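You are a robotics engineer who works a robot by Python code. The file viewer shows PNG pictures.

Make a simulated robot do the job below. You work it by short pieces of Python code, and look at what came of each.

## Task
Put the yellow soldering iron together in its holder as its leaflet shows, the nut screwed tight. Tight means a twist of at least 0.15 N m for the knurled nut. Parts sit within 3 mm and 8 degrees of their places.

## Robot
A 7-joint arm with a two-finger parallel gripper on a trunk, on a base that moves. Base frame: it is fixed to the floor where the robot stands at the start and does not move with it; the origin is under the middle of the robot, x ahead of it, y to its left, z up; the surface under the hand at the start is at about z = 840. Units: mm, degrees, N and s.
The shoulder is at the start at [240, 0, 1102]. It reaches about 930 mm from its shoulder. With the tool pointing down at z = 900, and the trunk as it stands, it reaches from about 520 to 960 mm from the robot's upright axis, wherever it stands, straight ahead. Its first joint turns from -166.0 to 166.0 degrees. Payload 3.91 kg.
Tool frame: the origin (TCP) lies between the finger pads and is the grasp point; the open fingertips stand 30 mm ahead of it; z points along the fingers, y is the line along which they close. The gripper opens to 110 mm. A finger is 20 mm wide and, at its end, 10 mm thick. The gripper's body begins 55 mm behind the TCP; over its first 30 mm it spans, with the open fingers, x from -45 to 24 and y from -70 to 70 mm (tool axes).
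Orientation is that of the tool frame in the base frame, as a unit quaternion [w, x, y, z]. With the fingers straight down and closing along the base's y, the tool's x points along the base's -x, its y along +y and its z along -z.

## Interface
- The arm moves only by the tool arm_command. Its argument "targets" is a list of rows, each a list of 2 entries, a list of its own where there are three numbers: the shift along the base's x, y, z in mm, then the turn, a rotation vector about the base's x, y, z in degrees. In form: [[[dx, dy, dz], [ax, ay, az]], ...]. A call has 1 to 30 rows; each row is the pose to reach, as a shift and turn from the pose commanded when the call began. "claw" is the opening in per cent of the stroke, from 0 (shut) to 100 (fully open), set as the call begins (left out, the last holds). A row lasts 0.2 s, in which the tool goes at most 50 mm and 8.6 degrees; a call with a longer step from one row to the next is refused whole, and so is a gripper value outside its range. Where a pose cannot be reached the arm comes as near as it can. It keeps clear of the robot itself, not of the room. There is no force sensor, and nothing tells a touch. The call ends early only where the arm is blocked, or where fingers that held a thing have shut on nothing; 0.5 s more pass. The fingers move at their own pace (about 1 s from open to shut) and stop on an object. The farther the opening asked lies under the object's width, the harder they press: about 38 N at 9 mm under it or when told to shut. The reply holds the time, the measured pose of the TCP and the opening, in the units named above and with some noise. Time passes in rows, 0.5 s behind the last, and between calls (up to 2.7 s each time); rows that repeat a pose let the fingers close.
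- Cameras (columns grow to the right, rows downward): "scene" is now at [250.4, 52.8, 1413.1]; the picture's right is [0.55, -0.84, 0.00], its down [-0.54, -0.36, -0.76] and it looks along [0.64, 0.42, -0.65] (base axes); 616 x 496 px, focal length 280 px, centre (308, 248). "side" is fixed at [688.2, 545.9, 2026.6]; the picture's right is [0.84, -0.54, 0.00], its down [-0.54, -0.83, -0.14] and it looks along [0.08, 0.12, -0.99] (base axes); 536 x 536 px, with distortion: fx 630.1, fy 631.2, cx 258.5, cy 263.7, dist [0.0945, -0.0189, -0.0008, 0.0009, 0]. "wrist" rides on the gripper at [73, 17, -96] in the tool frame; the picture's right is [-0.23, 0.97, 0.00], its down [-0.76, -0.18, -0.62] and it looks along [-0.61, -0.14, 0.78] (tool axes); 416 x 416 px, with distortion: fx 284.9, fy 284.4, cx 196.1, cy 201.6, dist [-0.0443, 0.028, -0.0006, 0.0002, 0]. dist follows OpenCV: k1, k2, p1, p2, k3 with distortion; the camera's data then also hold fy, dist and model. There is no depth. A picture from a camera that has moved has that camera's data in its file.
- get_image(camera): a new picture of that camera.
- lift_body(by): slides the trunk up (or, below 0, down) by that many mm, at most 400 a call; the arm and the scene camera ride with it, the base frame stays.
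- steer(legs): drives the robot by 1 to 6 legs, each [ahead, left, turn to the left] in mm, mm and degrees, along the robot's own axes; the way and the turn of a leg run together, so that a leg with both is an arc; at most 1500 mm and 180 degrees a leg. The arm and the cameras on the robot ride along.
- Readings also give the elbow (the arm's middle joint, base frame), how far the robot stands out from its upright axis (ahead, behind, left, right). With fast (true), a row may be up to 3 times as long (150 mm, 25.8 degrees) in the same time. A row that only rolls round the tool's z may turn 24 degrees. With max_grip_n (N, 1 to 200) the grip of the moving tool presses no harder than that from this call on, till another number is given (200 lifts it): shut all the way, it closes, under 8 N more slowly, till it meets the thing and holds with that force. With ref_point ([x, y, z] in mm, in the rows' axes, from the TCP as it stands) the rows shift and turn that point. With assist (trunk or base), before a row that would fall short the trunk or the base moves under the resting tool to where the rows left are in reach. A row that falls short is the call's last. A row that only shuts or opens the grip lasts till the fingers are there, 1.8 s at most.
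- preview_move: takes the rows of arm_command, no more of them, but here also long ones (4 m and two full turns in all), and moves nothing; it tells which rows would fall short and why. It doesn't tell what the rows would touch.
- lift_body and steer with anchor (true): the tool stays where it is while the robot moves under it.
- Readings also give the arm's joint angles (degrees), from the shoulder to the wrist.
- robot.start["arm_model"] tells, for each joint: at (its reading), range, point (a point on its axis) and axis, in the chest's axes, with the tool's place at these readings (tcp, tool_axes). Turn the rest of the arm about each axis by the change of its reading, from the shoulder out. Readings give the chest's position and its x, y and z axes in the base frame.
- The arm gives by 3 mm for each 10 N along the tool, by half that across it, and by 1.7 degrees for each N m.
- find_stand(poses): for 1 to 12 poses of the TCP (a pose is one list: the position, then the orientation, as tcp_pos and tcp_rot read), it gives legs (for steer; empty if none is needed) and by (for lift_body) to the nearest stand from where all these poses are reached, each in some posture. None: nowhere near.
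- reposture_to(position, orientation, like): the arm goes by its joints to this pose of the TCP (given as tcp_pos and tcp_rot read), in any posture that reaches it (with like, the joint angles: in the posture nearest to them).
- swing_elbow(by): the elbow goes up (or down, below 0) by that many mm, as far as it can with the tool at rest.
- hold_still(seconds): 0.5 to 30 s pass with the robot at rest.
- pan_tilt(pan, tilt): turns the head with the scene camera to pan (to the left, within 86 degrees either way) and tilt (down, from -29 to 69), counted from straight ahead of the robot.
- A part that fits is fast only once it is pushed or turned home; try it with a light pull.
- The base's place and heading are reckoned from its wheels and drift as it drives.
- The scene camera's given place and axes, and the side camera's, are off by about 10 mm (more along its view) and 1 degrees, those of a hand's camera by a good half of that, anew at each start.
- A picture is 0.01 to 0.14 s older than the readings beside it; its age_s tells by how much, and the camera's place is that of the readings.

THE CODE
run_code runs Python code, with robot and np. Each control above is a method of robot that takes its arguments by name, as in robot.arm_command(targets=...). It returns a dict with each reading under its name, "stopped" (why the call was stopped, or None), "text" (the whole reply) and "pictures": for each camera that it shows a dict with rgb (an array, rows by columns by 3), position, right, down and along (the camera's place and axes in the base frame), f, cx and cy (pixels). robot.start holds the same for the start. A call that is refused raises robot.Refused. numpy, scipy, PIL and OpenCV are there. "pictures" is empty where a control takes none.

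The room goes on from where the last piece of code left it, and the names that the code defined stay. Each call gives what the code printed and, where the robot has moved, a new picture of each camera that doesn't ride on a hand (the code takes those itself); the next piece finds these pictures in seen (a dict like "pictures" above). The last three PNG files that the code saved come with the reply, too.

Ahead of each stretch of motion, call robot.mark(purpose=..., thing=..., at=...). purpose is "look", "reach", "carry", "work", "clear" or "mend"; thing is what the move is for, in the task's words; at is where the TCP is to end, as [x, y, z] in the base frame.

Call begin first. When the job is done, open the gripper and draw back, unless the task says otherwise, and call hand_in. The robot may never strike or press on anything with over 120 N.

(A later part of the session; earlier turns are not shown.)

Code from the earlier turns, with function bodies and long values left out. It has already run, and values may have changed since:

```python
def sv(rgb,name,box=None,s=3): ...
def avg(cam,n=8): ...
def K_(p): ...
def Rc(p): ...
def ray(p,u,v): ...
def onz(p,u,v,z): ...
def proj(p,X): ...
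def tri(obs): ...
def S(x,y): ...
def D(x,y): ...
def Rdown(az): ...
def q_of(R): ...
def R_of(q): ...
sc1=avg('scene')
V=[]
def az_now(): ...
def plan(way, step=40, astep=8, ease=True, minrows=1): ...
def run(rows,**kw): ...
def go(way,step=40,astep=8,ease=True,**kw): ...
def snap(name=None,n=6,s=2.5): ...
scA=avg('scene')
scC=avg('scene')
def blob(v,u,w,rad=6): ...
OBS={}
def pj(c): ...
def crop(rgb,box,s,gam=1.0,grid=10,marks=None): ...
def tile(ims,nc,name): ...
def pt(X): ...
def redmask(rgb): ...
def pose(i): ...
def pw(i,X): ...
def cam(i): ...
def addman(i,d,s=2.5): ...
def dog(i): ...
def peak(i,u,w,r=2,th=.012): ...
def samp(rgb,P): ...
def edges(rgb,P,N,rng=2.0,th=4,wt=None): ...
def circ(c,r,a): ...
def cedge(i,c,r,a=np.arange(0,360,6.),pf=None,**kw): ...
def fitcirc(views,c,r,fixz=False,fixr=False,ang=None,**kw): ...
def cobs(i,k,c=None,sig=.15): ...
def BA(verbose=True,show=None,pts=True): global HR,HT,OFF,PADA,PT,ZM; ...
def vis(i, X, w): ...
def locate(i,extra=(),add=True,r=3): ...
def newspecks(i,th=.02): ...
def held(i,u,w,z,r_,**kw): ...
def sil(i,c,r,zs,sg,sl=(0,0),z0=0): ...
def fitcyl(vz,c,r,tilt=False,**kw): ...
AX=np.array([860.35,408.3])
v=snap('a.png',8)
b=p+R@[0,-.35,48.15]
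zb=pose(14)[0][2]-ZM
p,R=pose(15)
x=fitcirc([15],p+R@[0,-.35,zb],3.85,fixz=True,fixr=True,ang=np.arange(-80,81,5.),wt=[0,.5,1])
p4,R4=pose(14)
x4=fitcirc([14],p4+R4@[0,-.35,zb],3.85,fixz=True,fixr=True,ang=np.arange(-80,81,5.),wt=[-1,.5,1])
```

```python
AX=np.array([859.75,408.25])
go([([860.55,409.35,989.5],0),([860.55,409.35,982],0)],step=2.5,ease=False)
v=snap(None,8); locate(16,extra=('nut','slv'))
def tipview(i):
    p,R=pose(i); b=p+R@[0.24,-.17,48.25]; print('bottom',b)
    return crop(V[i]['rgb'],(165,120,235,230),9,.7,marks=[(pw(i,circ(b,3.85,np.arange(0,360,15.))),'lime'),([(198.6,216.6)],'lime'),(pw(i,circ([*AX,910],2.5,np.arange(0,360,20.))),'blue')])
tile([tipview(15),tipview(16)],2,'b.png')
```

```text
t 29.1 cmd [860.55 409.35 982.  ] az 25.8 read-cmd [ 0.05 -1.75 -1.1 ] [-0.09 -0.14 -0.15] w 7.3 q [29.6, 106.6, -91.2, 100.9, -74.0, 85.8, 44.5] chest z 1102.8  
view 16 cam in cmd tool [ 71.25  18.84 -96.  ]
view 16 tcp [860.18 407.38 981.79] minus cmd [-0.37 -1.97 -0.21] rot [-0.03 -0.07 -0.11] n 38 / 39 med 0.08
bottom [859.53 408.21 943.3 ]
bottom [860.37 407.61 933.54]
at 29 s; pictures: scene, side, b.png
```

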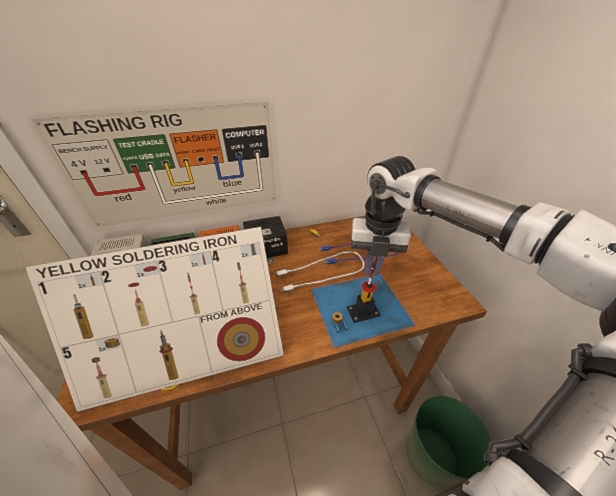

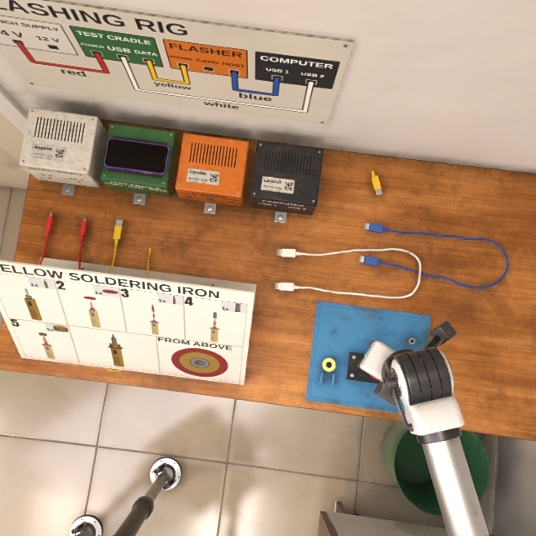

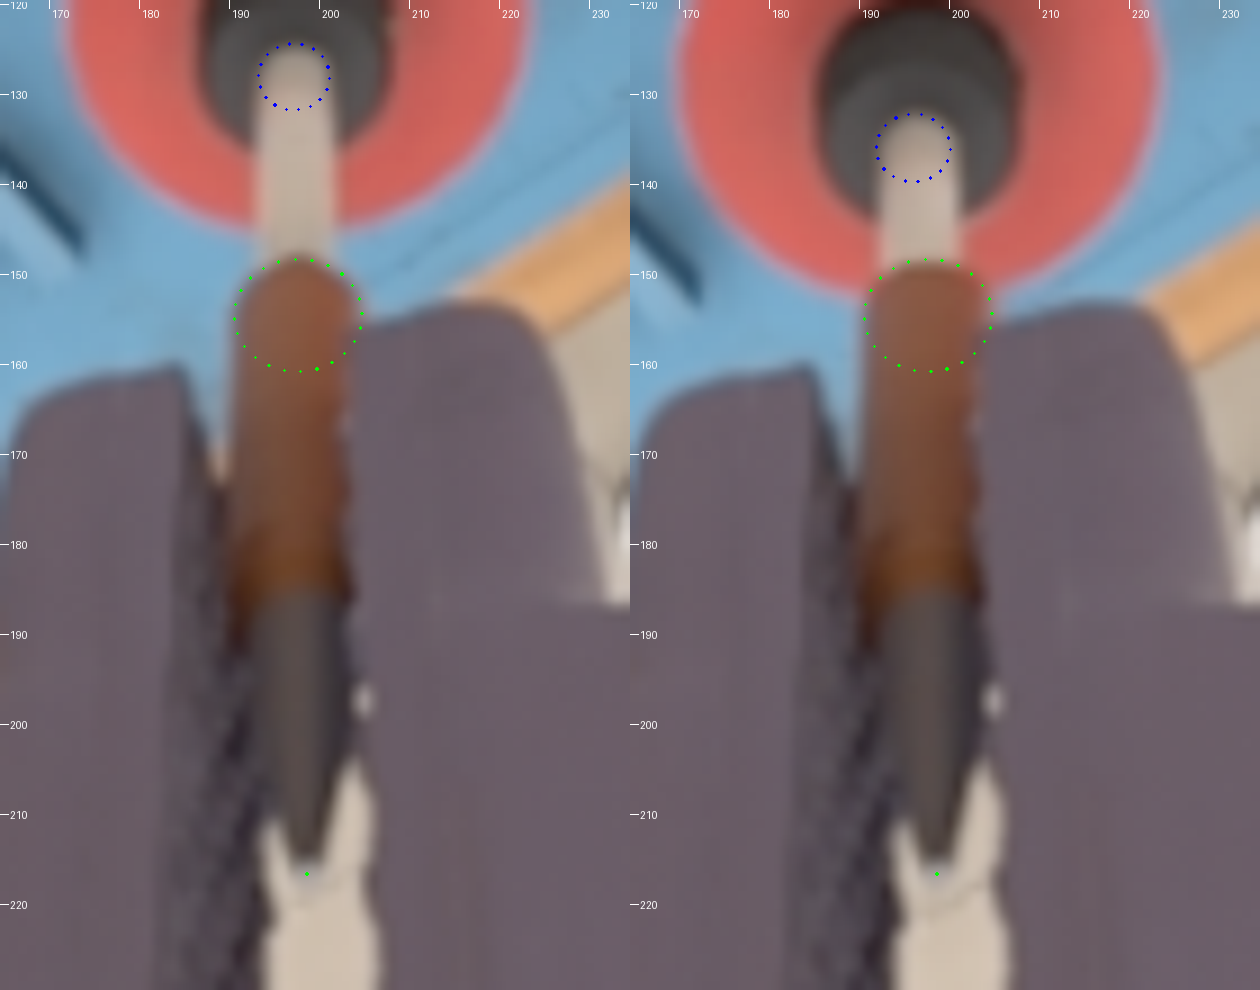

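```python
go([([860.1,409.7,978],0),([860.1,409.7,962],0),([860.1,409.7,957.3],0)],step=[4,5,2.5],ease=False)
v=snap(None,8); locate(17,extra=('nut','slv'))
tile([tipview(16),tipview(17)],2,'b.png')
```

```text
t 30.7 cmd [860.1 409.7 957.3] az 25.8 read-cmd [-0.7 -0.7  3.4] [ 0.03 -0.11 -0.15] w 7.3 q [29.4, 105.1, -93.1, 101.6, -75.9, 84.0, 45.2] chest z 1103.0  
view 17 cam in cmd tool [ 73.28  17.99 -98.7 ]
view 17 tcp [859.35 408.1  959.83] minus cmd [-0.75 -1.6   2.53] rot [ 0.04 -0.23 -0.1 ] n 39 / 41 med 0.07
bottom [860.37 407.61 933.54]
bottom [859.68 408.39 911.58]
at 31 s; pictures: scene, side, b.png
```

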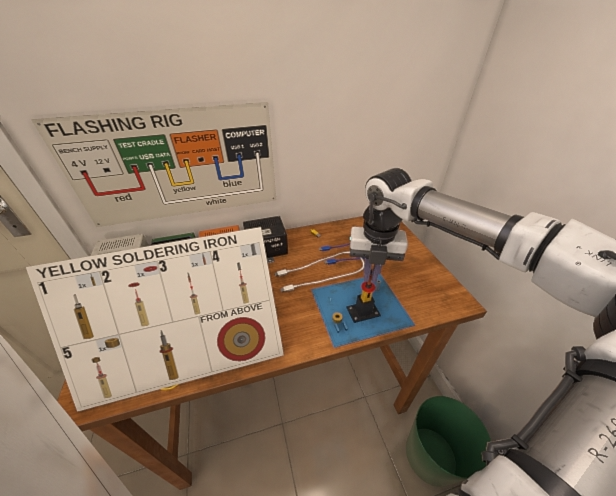

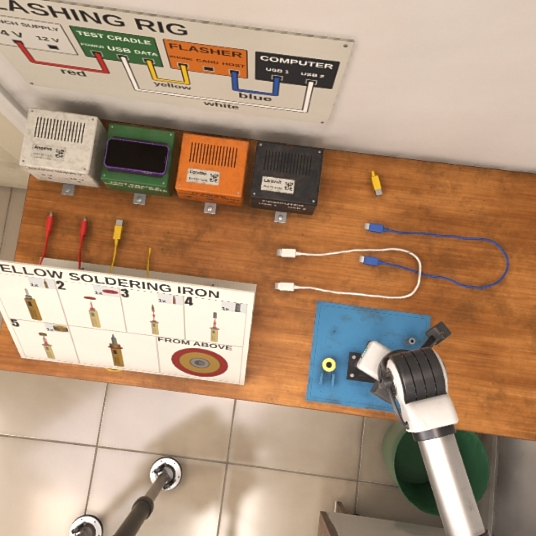

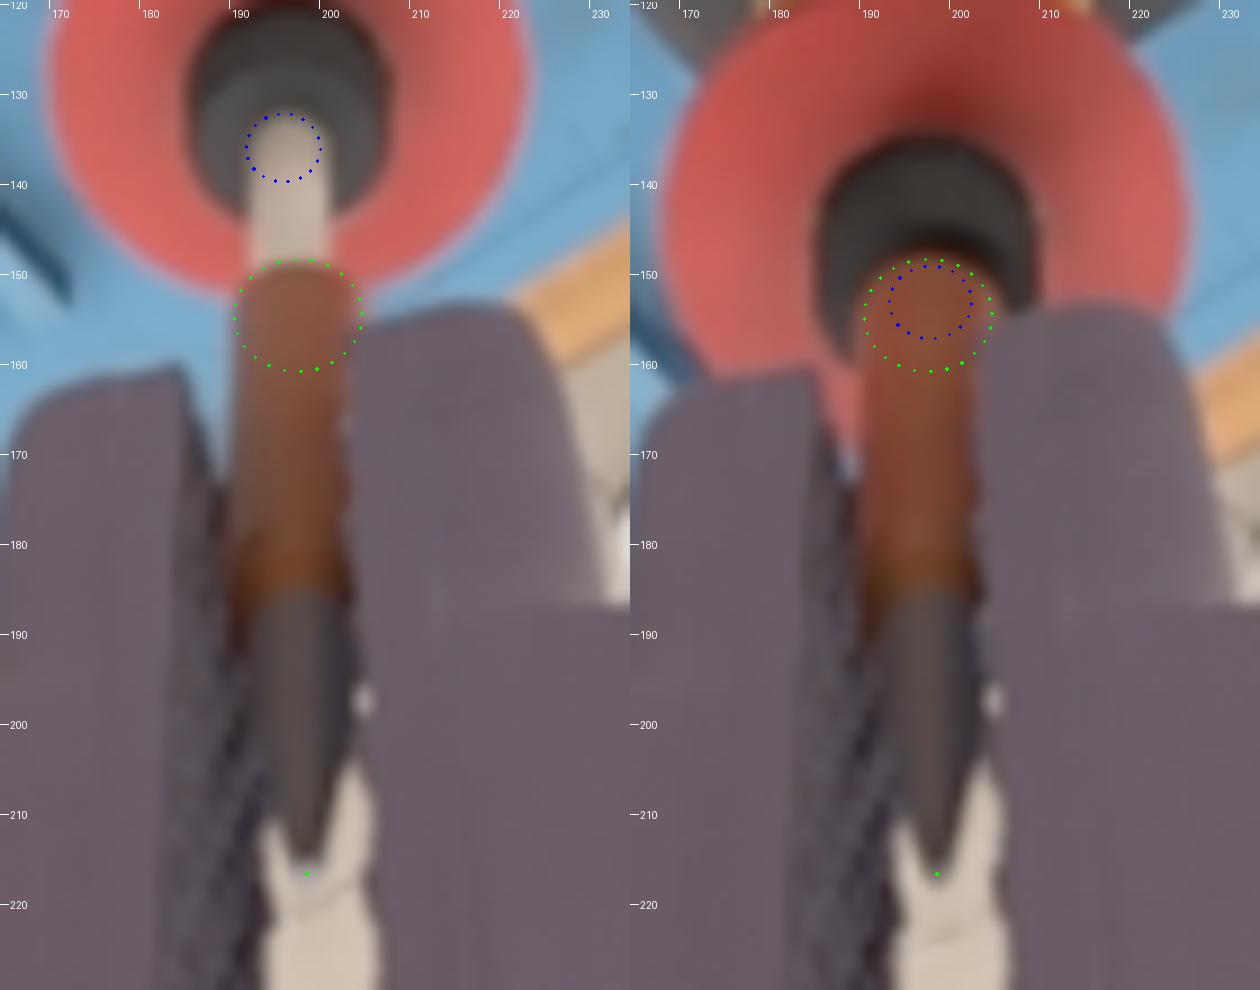

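```python
V[17]['sp']=1.5; V[16]['sp']=.5
robot.mark(purpose='clear',thing='soldering tip',at=[860,409,1002])
run([[[0,0,0],[0,0,0]]],claw=22)
go([([860.1,409.7,1002],0)],step=22)
v=snap('a.png'); locate(18,extra=('nut','slv'))
robot.mark(purpose='reach',thing='sleeve',at=[951.7,408.8,850])
go([([925,410,998],0),([952,410.6,970],0),([952,410.6,878],0)],step=35)
v=snap('b.png'); locate(19,extra=('nut',))
print('sleeve top',fitcirc([19],PT['slv'],5.65,fixz=True,wt=[-.6,-.5,-.2]))
crop(V[18]['rgb'],(160,85,235,185),9,.7,marks=[(pw(18,circ([*AX,911.6],3.85,np.arange(0,360,15.))),'lime'),(pw(18,[[*AX,961.6]]),'lime')]).save('c.png')
```

```text
t 31.6 cmd [860.1 409.7 957.3] az 25.8 read-cmd [-1.2 -2.1 -0.4] [ 0.03 -0.11 -0.15] w 24.2 q [29.4, 104.9, -93.3, 101.8, -76.1, 83.8, 45.3] chest z 1102.8  
t 32.8 cmd [ 860.1  409.7 1002. ] az 25.8 read-cmd [-0.9 -1.6  1. ] [ 0.05 -0.22 -0.03] w 24.2 q [29.8, 108.1, -89.5, 100.2, -72.2, 87.2, 44.2] chest z 1102.8  
view 18 cam in cmd tool [ 70.86  17.7  -96.2 ]
view 18 tcp [ 859.37  407.92 1002.31] minus cmd [-0.73 -1.78  0.31] rot [ 0.01 -0.14 -0.11] n 38 / 41 med 0.11
t 34.6 cmd [952.  410.6 878. ] az 25.8 read-cmd [-1.5 -1.9  1.3] [ 0.11  0.03 -0.03] w 24.2 q [21.1, 96.7, -100.7, 81.3, -81.7, 80.4, 32.9] chest z 1102.8  
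view 19 cam in cmd tool [ 71.17  17.3  -96.6 ]
view 19 tcp [950.9  409.38 877.96] minus cmd [-1.1  -1.22 -0.04] rot [ 0.11 -0.13 -0.06] n 40 / 40 med 0.13
sleeve top (array([951.72, 408.8 , 834.96,   5.72]), 0.06, 62)
at 35 s; pictures: scene, side, a.png, b.png, c.png
```

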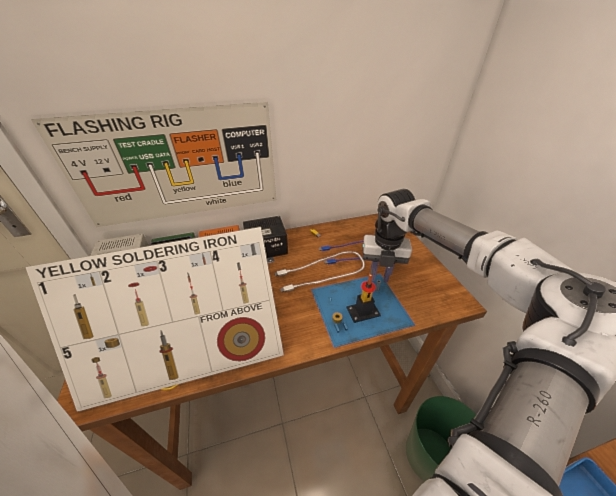

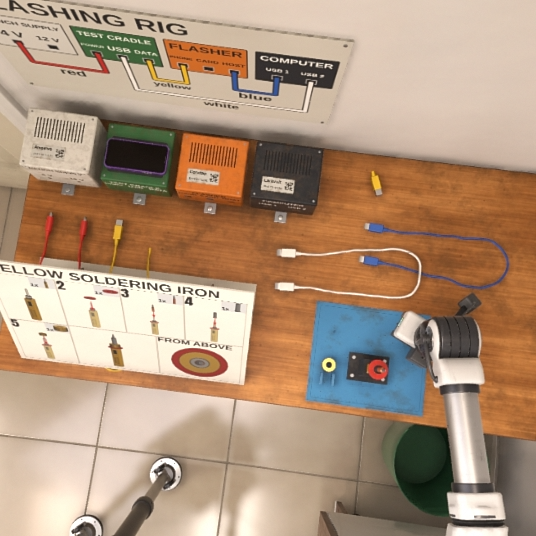

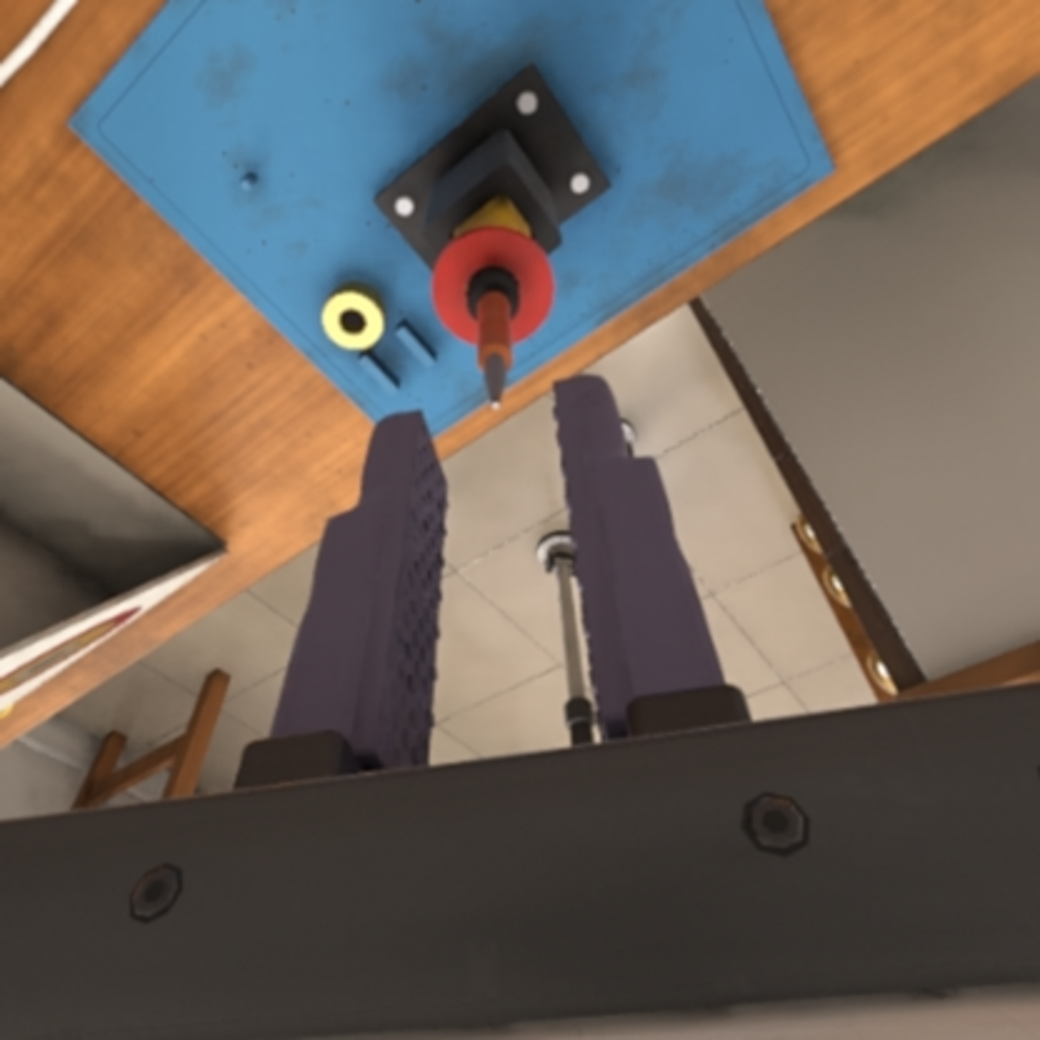

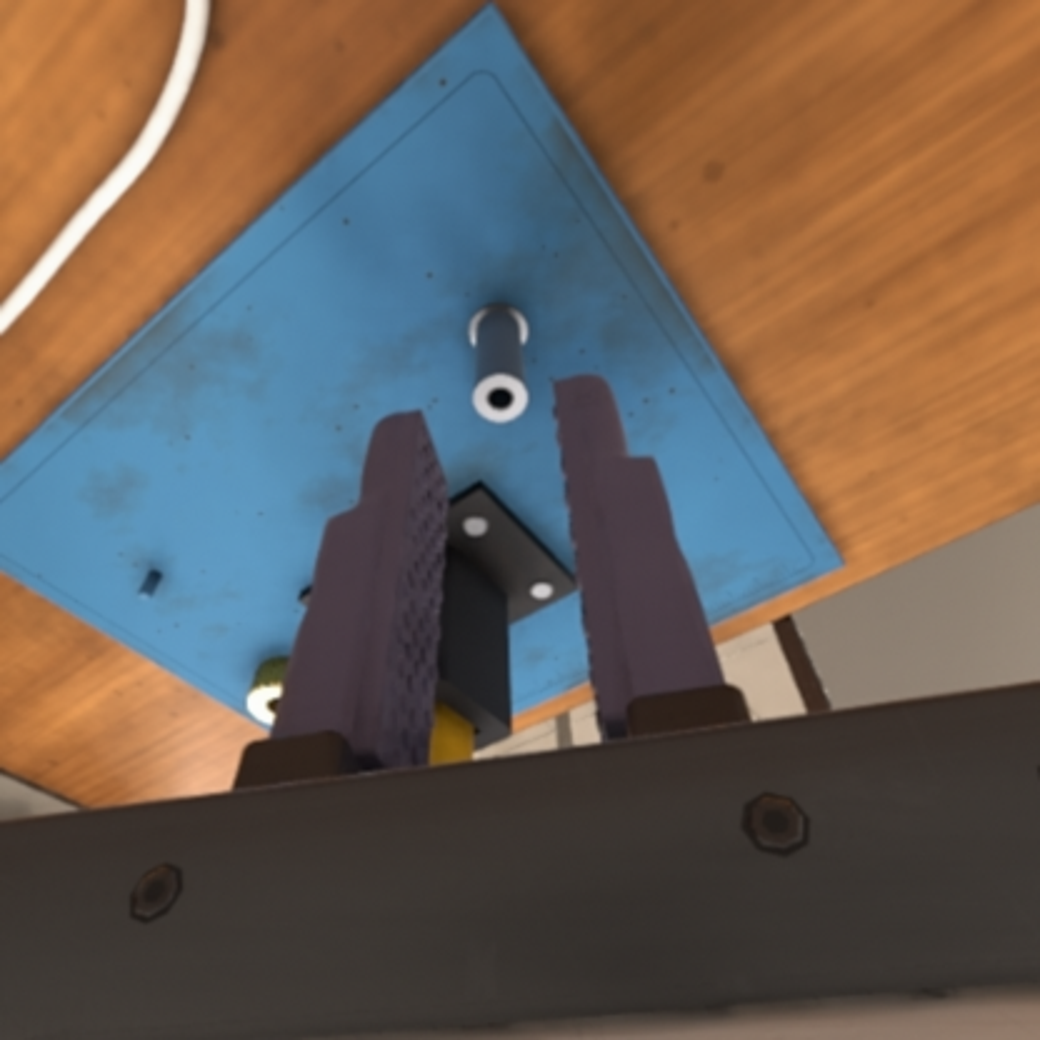

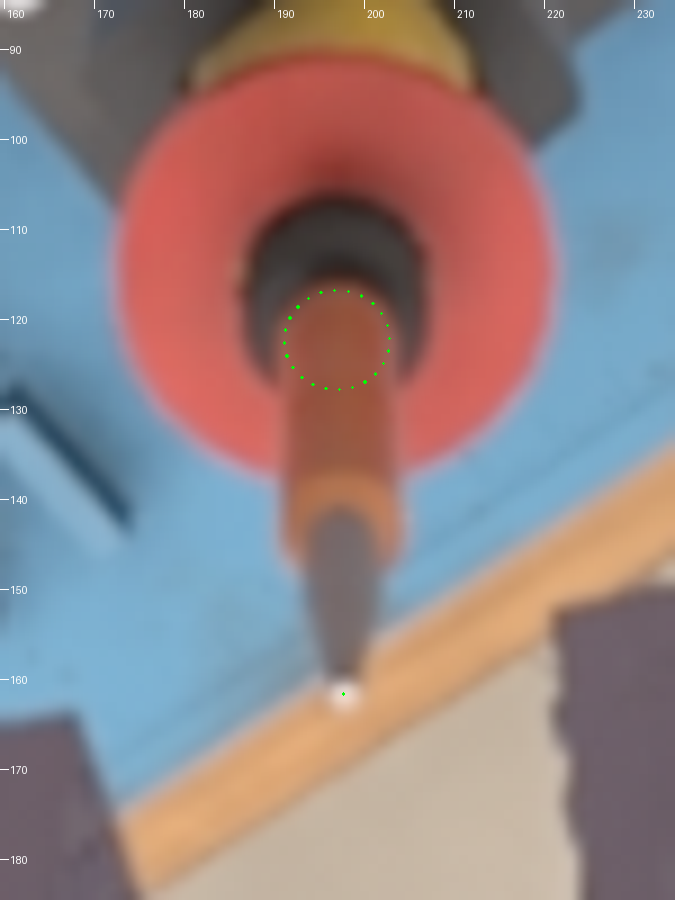

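```python
go([([952.5,410.2,850],0)],step=15)
v=snap(); locate(20)
x=fitcirc([20],PT['slv'],5.65,fixz=True,wt=[-.6,-.5,-.2]); p,R=pose(20); d=(x[0][:3]-p)@R; print('sleeve top',x,d)
if x[2]>55 and x[1]<.15 and abs(d[:2]).max()<1.3:
    e=R@np.array([0,d[1]+.2,0]); 
    run([[[float(e[0]),float(e[1]),0.],[0,0,0]]],claw=0,max_grip_n=15)
    v=snap(); locate(21); p,R=pose(21)
    x=fitcirc([21],PT['slv'],2.6,fixz=True,wt=[.6,.5,.5]); print('hole',x,(x[0][:3]-p)@R)
tile([crop(V[i]['rgb'],(165,125,235,215),9,.7,marks=[(pw(i,circ([*PT['slv'][:2],ZM],7,np.arange(0,360,15.))),'lime'),(pw(i,circ(PT['slv'],5.65,np.arange(0,360,15.))),'lime')]) for i in range(20,len(V))],2,'b.png')
```

```text
t 35.4 cmd [952.5 410.2 850. ] az 25.8 read-cmd [-1.2 -2.2 -0.7] [ 0.11  0.03 -0.03] w 24.2 q [20.8, 94.6, -102.5, 80.8, -83.4, 78.4, 32.9] chest z 1102.8  
view 20 cam in cmd tool [ 71.22  18.1  -94.4 ]
view 20 tcp [951.7  408.65 849.98] minus cmd [-0.8  -1.55 -0.02] rot [-0.03 -0.03 -0.05] n 36 / 36 med 0.11
sleeve top (array([951.8 , 408.91, 834.96,   5.67]), 0.06, 62) [ 0.2  -0.2  15.02]
t 36.8 cmd [952.5 410.2 850. ] az 25.8 read-cmd [-1.2 -2.2 -0.7] [ 0.11  0.03 -0.03] w 10.4 q [20.8, 94.6, -102.5, 80.8, -83.4, 78.4, 32.9] chest z 1102.8  
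view 21 cam in cmd tool [ 71.13  18.06 -94.5 ]
view 21 tcp [951.67 408.58 850.12] minus cmd [-0.83 -1.62  0.12] rot [ 0.01 -0.11 -0.05] n 37 / 39 med 0.12
hole (array([951.7 , 408.87, 834.96,   2.63]), 0.03, 62) [ 0.13 -0.26 15.16]
at 37 s; pictures: scene, side, b.png
```

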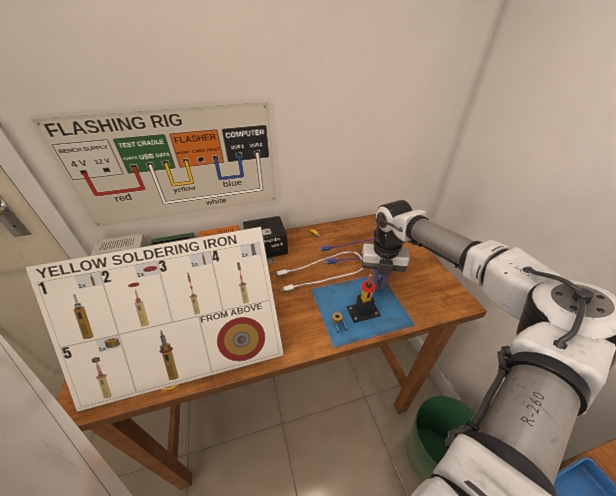

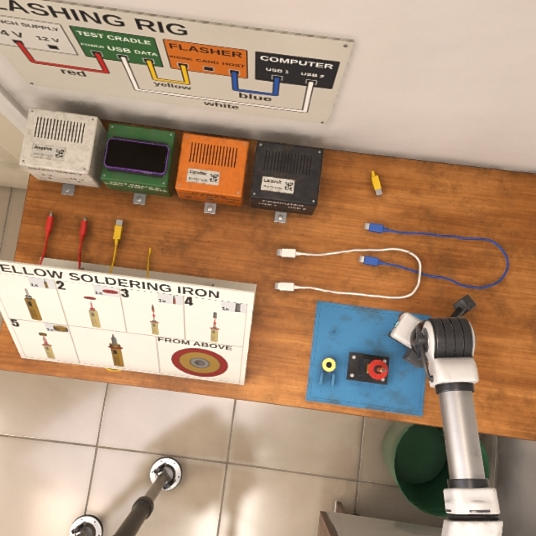

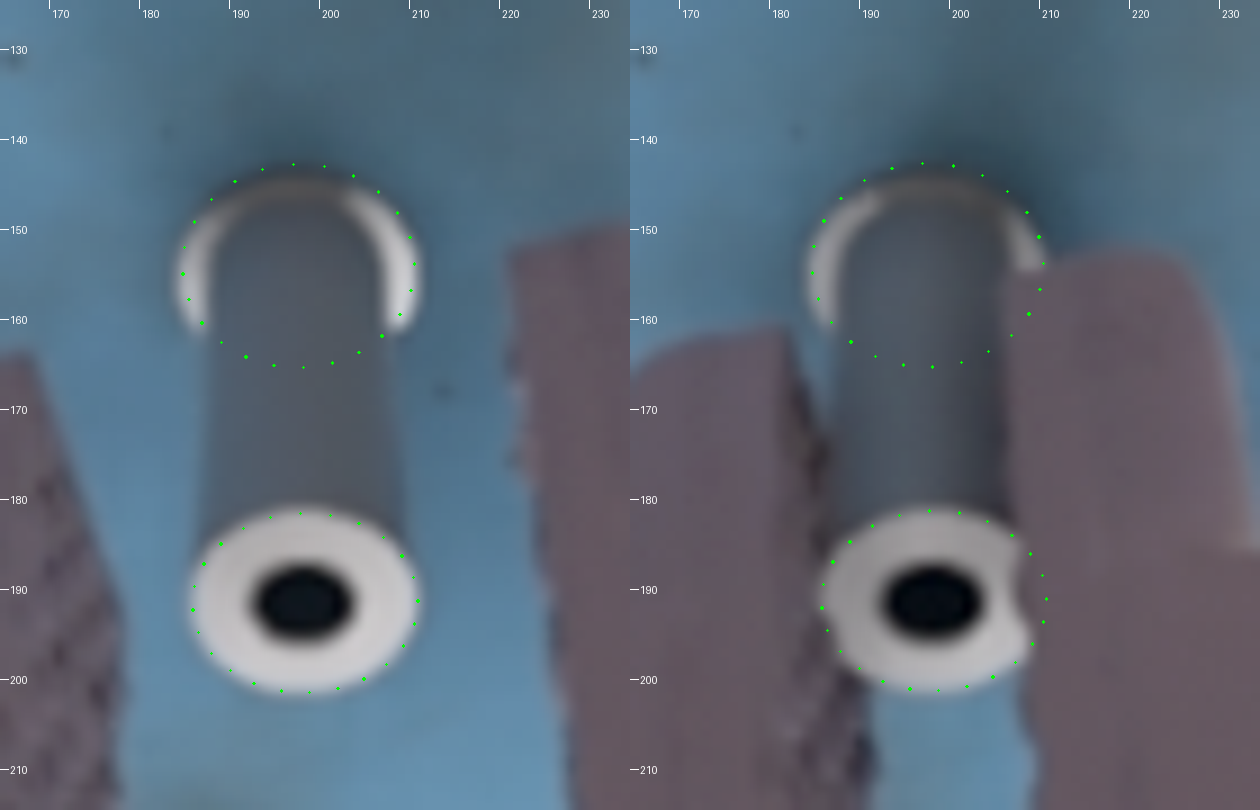

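```python
robot.mark(purpose='carry',thing='sleeve',at=[859.7,408.2,959])
go([([952.5,410.2,870],0),([948,410,985],0),([922,410,1020],0),([863,409.7,1023],0),([860.2,409.7,1019],0),([860.2,409.7,1008],0)],step=[20,42,35,30,5,6])
v=snap(None,8); locate(22,extra=('nut',))
def slvview(i):
    p,R=pose(i); b=p+R@[0.13,-.26,48.9]; t=p+R@[0.13,-.26,15.16]; print('bottom',b)
    try:
        x=fitcirc([i],t,2.6,fixz=True,wt=[.6,.5,.5]); print('hole in tool',(x[0][:3]-p)@R,x[1:])
    except Exception as e: print(e)
    return crop(V[i]['rgb'],(165,105,235,215),9,.7,marks=[(pw(i,circ(b,7,np.arange(0,360,15.))),'lime'),(pw(i,circ(t,5.65,np.arange(0,360,15.))),'lime'),(pw(i,circ([*AX,911.6],3.85,np.arange(0,360,20.))),'blue')])
tile([slvview(21),slvview(22)],2,'b.png')
print(fitcyl({22:(915,938)},AX,3.85),fitcyl({18:(915,938)},AX,3.85))
```

```text
t 39.3 cmd [ 860.2  409.7 1008. ] az 25.8 read-cmd [ 0.2 -1.5 -0.5] [ 0.    0.   -0.03] w 10.4 q [29.8, 109.0, -89.5, 100.0, -71.3, 87.2, 43.9] chest z 1102.8  
view 22 cam in cmd tool [ 71.44  18.1  -95.1 ]
view 22 tcp [ 859.27  407.85 1007.45] minus cmd [-0.93 -1.85 -0.55] rot [-0.03 -0.01 -0.09] n 38 / 41 med 0.11
bottom [951.77 408.89 801.22]
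hole in tool [ 0.13 -0.26 15.16] (0.03, 62)
bottom [859.28 408.12 958.55]
hole in tool [ 0.14 -0.26 15.16] (0.04, 62)
(array([859.75, 408.2 ,   3.86]), array([-0.,  0.]), array([ 0.08, -0.02])) (array([859.75, 408.22,   3.82]), array([-0.,  0.]), array([0.08, 0.02]))
at 39 s; pictures: scene, side, b.png
```

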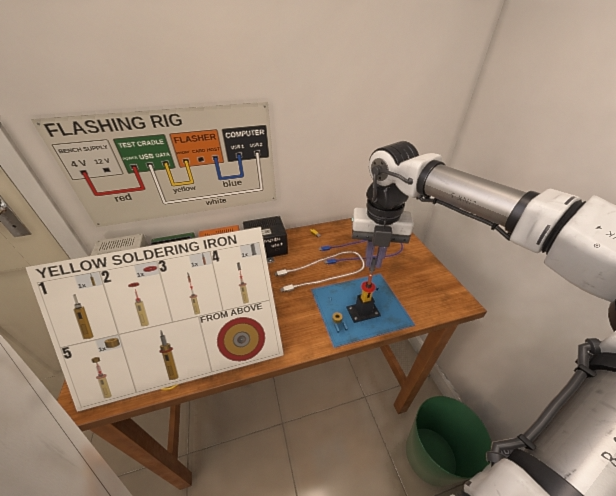

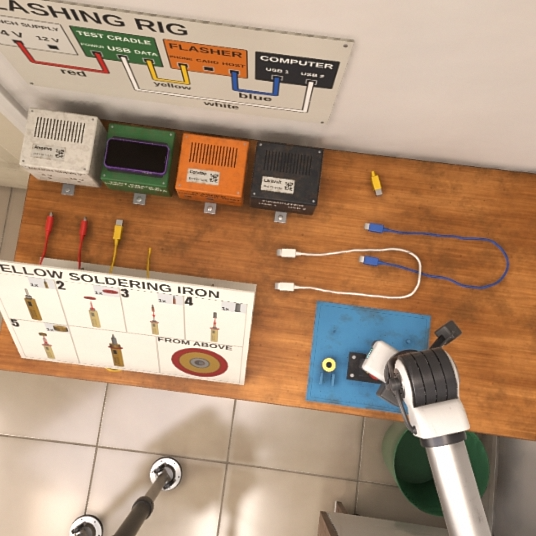

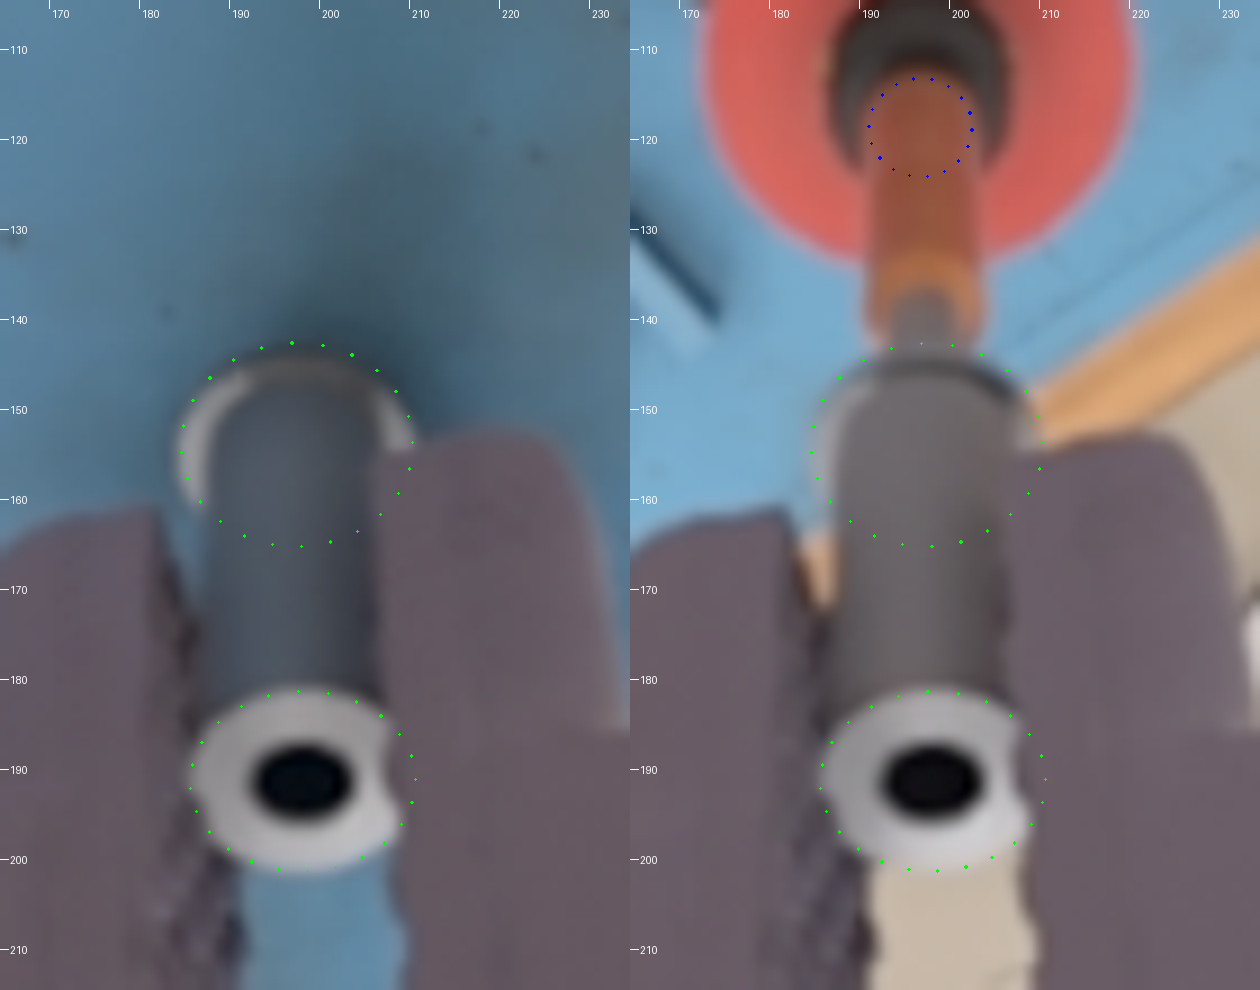

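```python
go([([860.3,409.9,994],0),([860.3,409.9,984],0)],step=[5,3],ease=False)
v=snap(None,8); locate(23,extra=('nut',))
ims=[slvview(23)]
p,R=pose(23); x=fitcirc([23],p+R@[0.13,-.26,15.16],2.6,fixz=True,wt=[.6,.5,.5]); d=(x[0][:3]-p)@R
if p[2]<985 and abs(d[0]-.13)<.5:
    go([([860.2,409.7,964],0),([860.2,409.7,958],0)],step=[4,3],ease=False)
    v=snap(None,8); locate(24,extra=('nut',)); ims.append(slvview(24))
tile(ims,2,'b.png')
```

```text
t 41.0 cmd [860.3 409.9 984. ] az 25.8 read-cmd [-0.3 -2.2  0. ] [ 0.03 -0.11 -0.03] w 10.4 q [29.6, 106.6, -91.0, 100.8, -73.9, 85.9, 44.6] chest z 1102.9  
view 23 cam in cmd tool [ 70.64  18.38 -95.5 ]
view 23 tcp [859.82 408.17 983.83] minus cmd [-0.48 -1.73 -0.17] rot [ 0.01 -0.13 -0.12] n 39 / 41 med 0.09
bottom [859.94 408.47 934.93]
hole in tool [ 0.14 -0.25 15.16] (0.04, 62)
t 42.8 cmd [860.2 409.7 958. ] az 25.8 read-cmd [-0.1 -0.8  1.1] [ 0.03 -0.11 -0.03] w 10.4 q [29.4, 105.0, -93.2, 101.7, -76.0, 83.9, 45.2] chest z 1103.0  
view 24 cam in cmd tool [ 70.92  18.73 -98.2 ]
view 24 tcp [859.68 408.33 959.66] minus cmd [-0.52 -1.37  1.66] rot [-0.   -0.21 -0.06] n 40 / 41 med 0.09
bottom [859.87 408.61 910.77]
hole in tool [ 0.14 -0.32 15.16] (0.14, 39)
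at 43 s; pictures: scene, side, b.png
```

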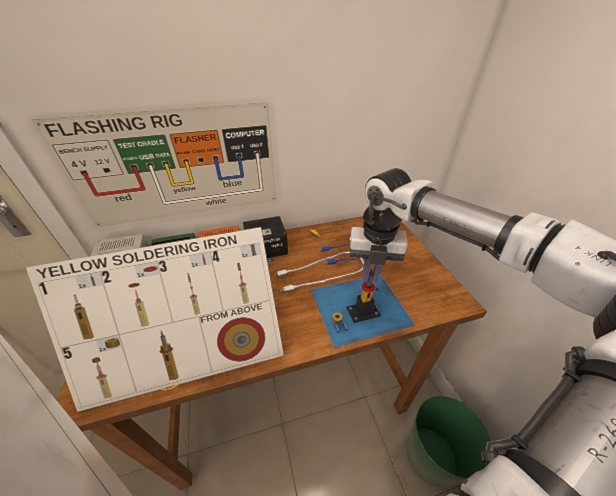

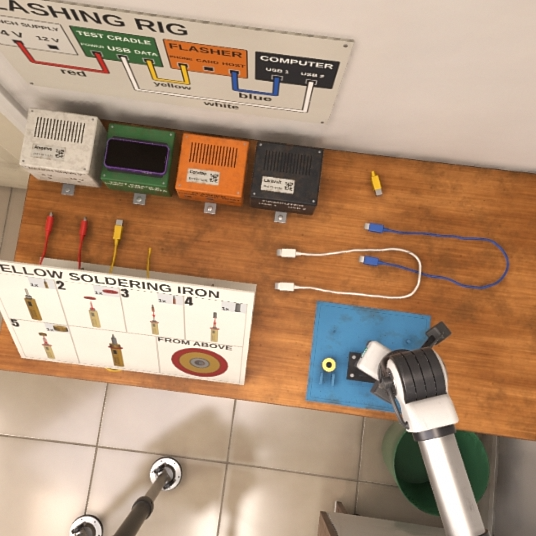

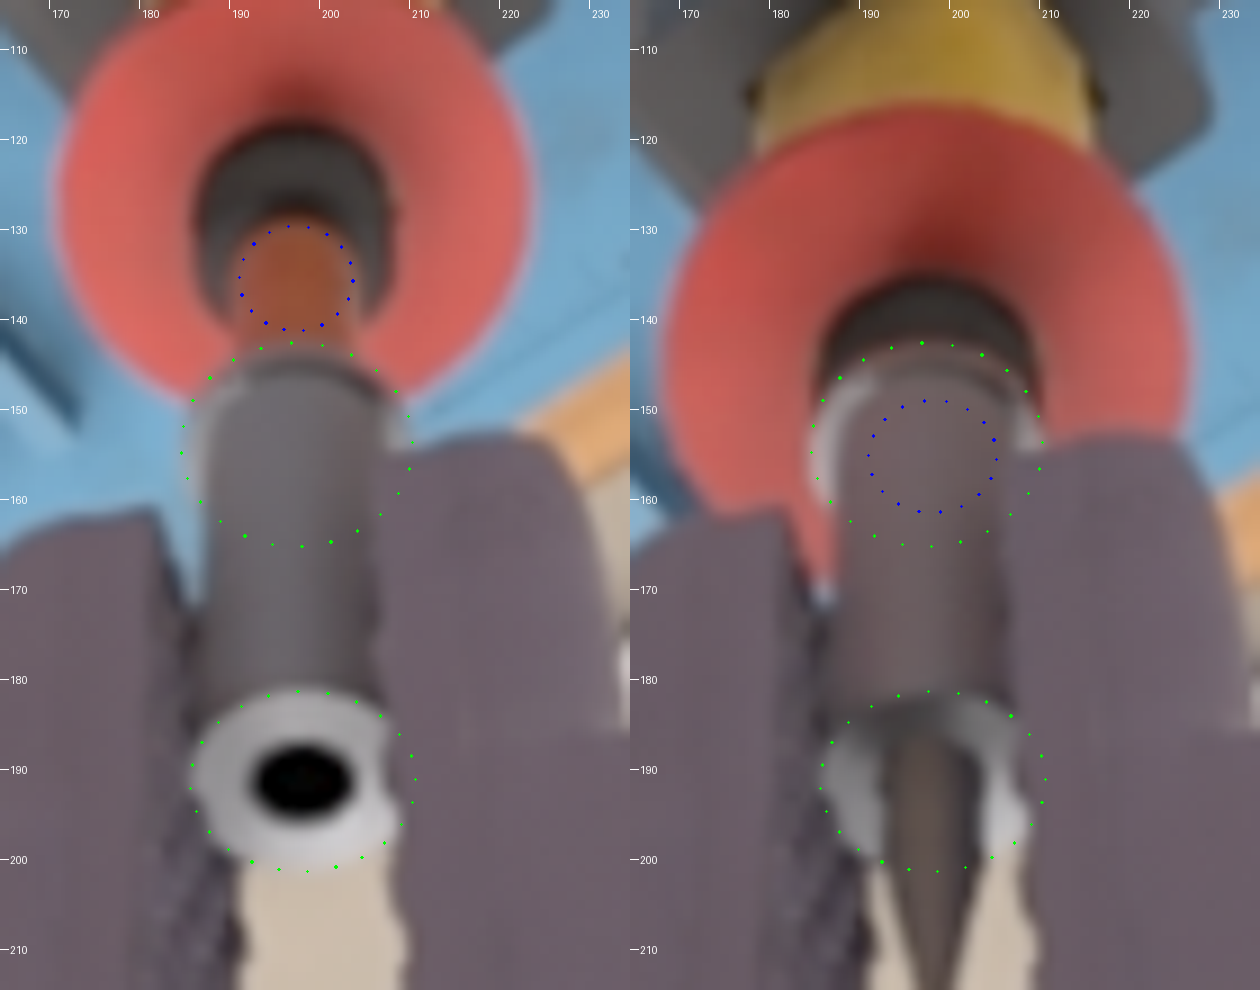

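```python
V[24]['sp']=1.3
nn=np.array([np.cos(np.radians(49.8)),np.sin(np.radians(49.8)),0]); tt=np.array([-nn[1],nn[0],0])
NC=PT['nut'].copy(); ims=[]
for i in (0,1,2,11,18,6):
    c=pw(i,NC-18*nn-[0,0,8])[0].astype(int)
    ims.append(crop(V[i]['rgb'],(c[0]-28,c[1]-28,c[0]+28,c[1]+28),9,.8))
tile(ims,3,'a.png')
```

```text
at 43 s; pictures: a.png
```

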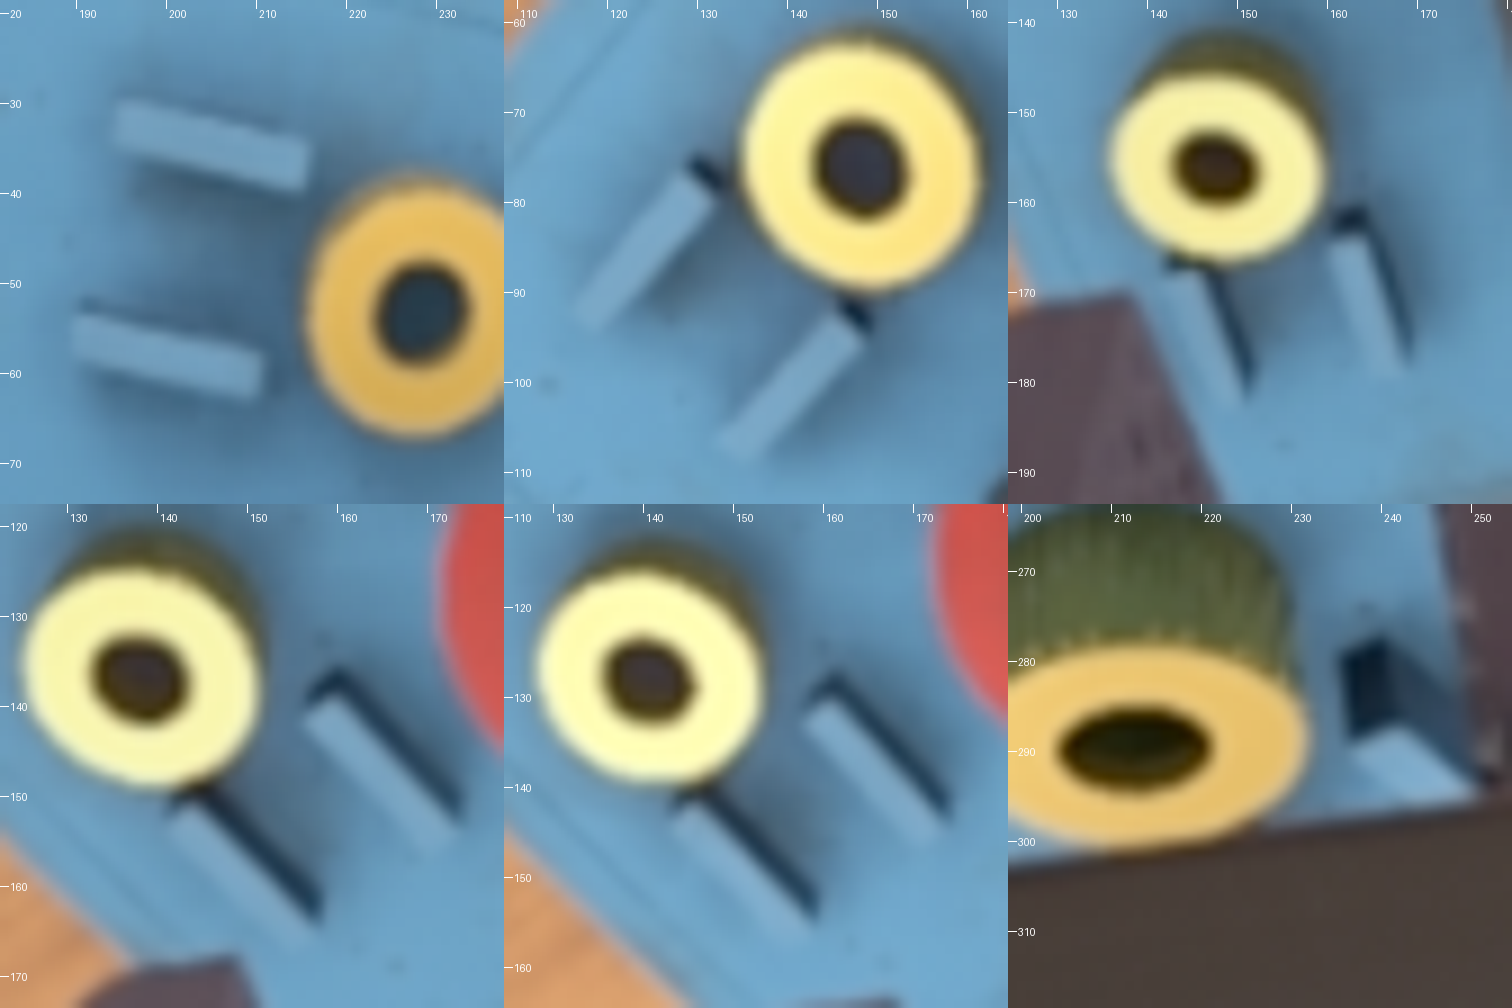

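```python
for nm,o in {'R in':[(0,211.1,57.9),(1,145.3,91.8),(6,236.1,289)],'R out':[(0,210.2,63.2),(1,149,95.1),(6,241.6,287)]}.items():
    X,e=tri([(cam(i),u,w) for i,u,w in o]); print(nm,(X-NC)@nn,(X-NC)@tt,X[2]-ZM,e); zr=X[2]
for nm,(u,w) in {'L out':(216.2,34.6),'L in':(215.2,40.1),'L far':(194.3,29.5)}.items():
    X=onz(cam(0),u,w,zr); print(nm,(X-NC)@nn,(X-NC)@tt)
print(NC,ZM)
s_=avg('scene',6)
def ov(sc,i,box):
    p,R=pose(i); off=np.array([370.8,275.5])-.5-proj(sc1,[*AX,938.8])[0]
    m=[[x,y,z] for x in(-24,24) for y in np.arange(-60,61,10) for z in(-55,)]+[[-45,y,-55] for y in(-15,0,15)]+[[x,sg*V[i]['r']['grip_width']/2,31] for x in(-10,10) for sg in(-1,1)]
    return crop(sc['rgb'],box,7,marks=[(proj(sc,p+np.array(m)@R.T)+off,'lime')])
tile([ov(scA,0,(310,190,410,300)),ov(scC,2,(310,170,410,280))],2,'a.png')
```

```text
R in -15.529421637305546 -8.555115325797106 8.313945898741053 [0.04, 0.15, 0.16]
R out -15.163704173494231 -13.358322964132146 8.934136596995131 [0.23, 0.14, 0.09]
L out -15.651714766240913 13.127135659036767
L in -15.431503845293847 8.251010649262343
L far -37.53375885873888 13.013624037019115
[800.6  453.89 814.66] 801.2245157622108
at 43 s; pictures: a.png
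```

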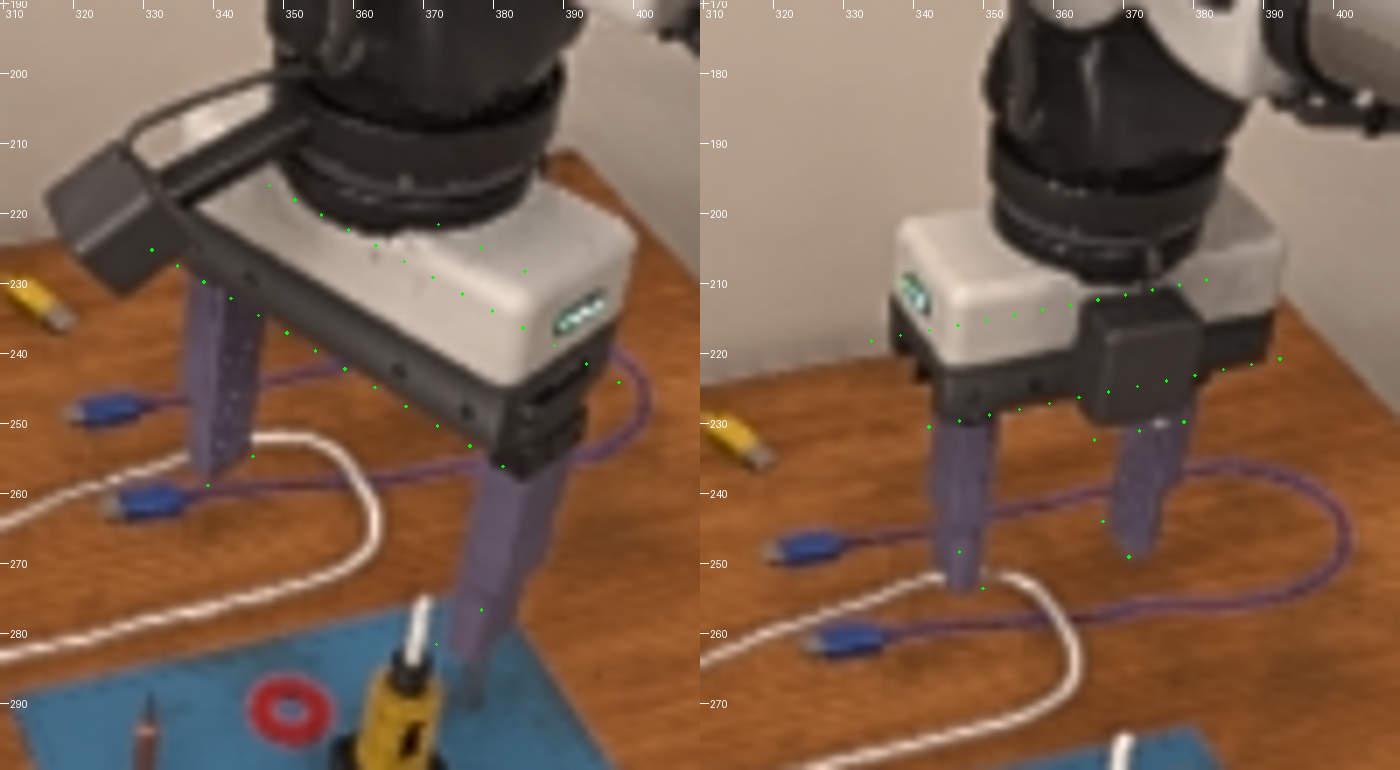

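```python
robot.mark(purpose='clear',thing='sleeve',at=[860,409,1002])
run([[[0,0,0],[0,0,0]]],claw=33)
go([([860.2,409.7,1002],17)],step=22,astep=8.4)
v=snap('a.png'); locate(25,extra=('nut',))
robot.mark(purpose='reach',thing='knurled nut',at=[800.6,453.9,842])
go([([825,437,995],40),([801.3,455.6,935],98),([801.3,455.6,866],98)],step=30,astep=8.4)
v=snap('b.png'); locate(26)
print('nut top',fitcirc([26],PT['nut'],12.55,fixz=True,wt=[-1,0,0]))
crop(V[25]['rgb'],(160,85,235,185),9,.7,marks=[(pw(25,circ([*AX,910.8],7,np.arange(0,360,15.))),'lime'),(pw(25,[[*AX,961.6]]),'lime')]).save('c.png')
```

```text
t 43.8 cmd [860.2 409.7 958. ] az 25.8 read-cmd [-1.  -1.6 -0.3] [ 0.03 -0.11 -0.03] w 36.4 q [29.4, 104.9, -93.3, 101.8, -76.2, 83.8, 45.3] chest z 1102.8  
t 45.0 cmd [ 860.2  409.7 1002. ] az 42.8 read-cmd [-0.5 -1.6 -0.1] [-0.08  0.21  0.02] w 36.4 q [29.5, 106.6, -88.5, 99.8, -73.2, 88.7, 27.3] chest z 1102.9  
view 25 cam in cmd tool [ 72.22  17.68 -95.6 ]
view 25 tcp [ 859.37  408.53 1002.27] minus cmd [-0.83 -1.17  0.27] rot [-0.    0.08  0.05] n 36 / 38 med 0.09
t 48.5 cmd [801.3 455.6 866. ] az 140.8 read-cmd [-0.8 -1.9  0.6] [-0.18  0.18  0.05] w 36.4 q [24.7, 92.2, -96.2, 109.3, -89.9, 83.6, -56.5] chest z 1102.9  
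view 26 cam in cmd tool [ 73.58  15.22 -95.2 ]
view 26 tcp [799.17 454.73 865.76] minus cmd [-2.13 -0.87 -0.24] rot [-0.09  0.    0.04] n 22 / 27 med 0.17
nut top (array([800.39, 454.15, 814.66,  12.4 ]), 0.12, 61)
at 48 s; pictures: scene, side, a.png, b.png, c.png
```

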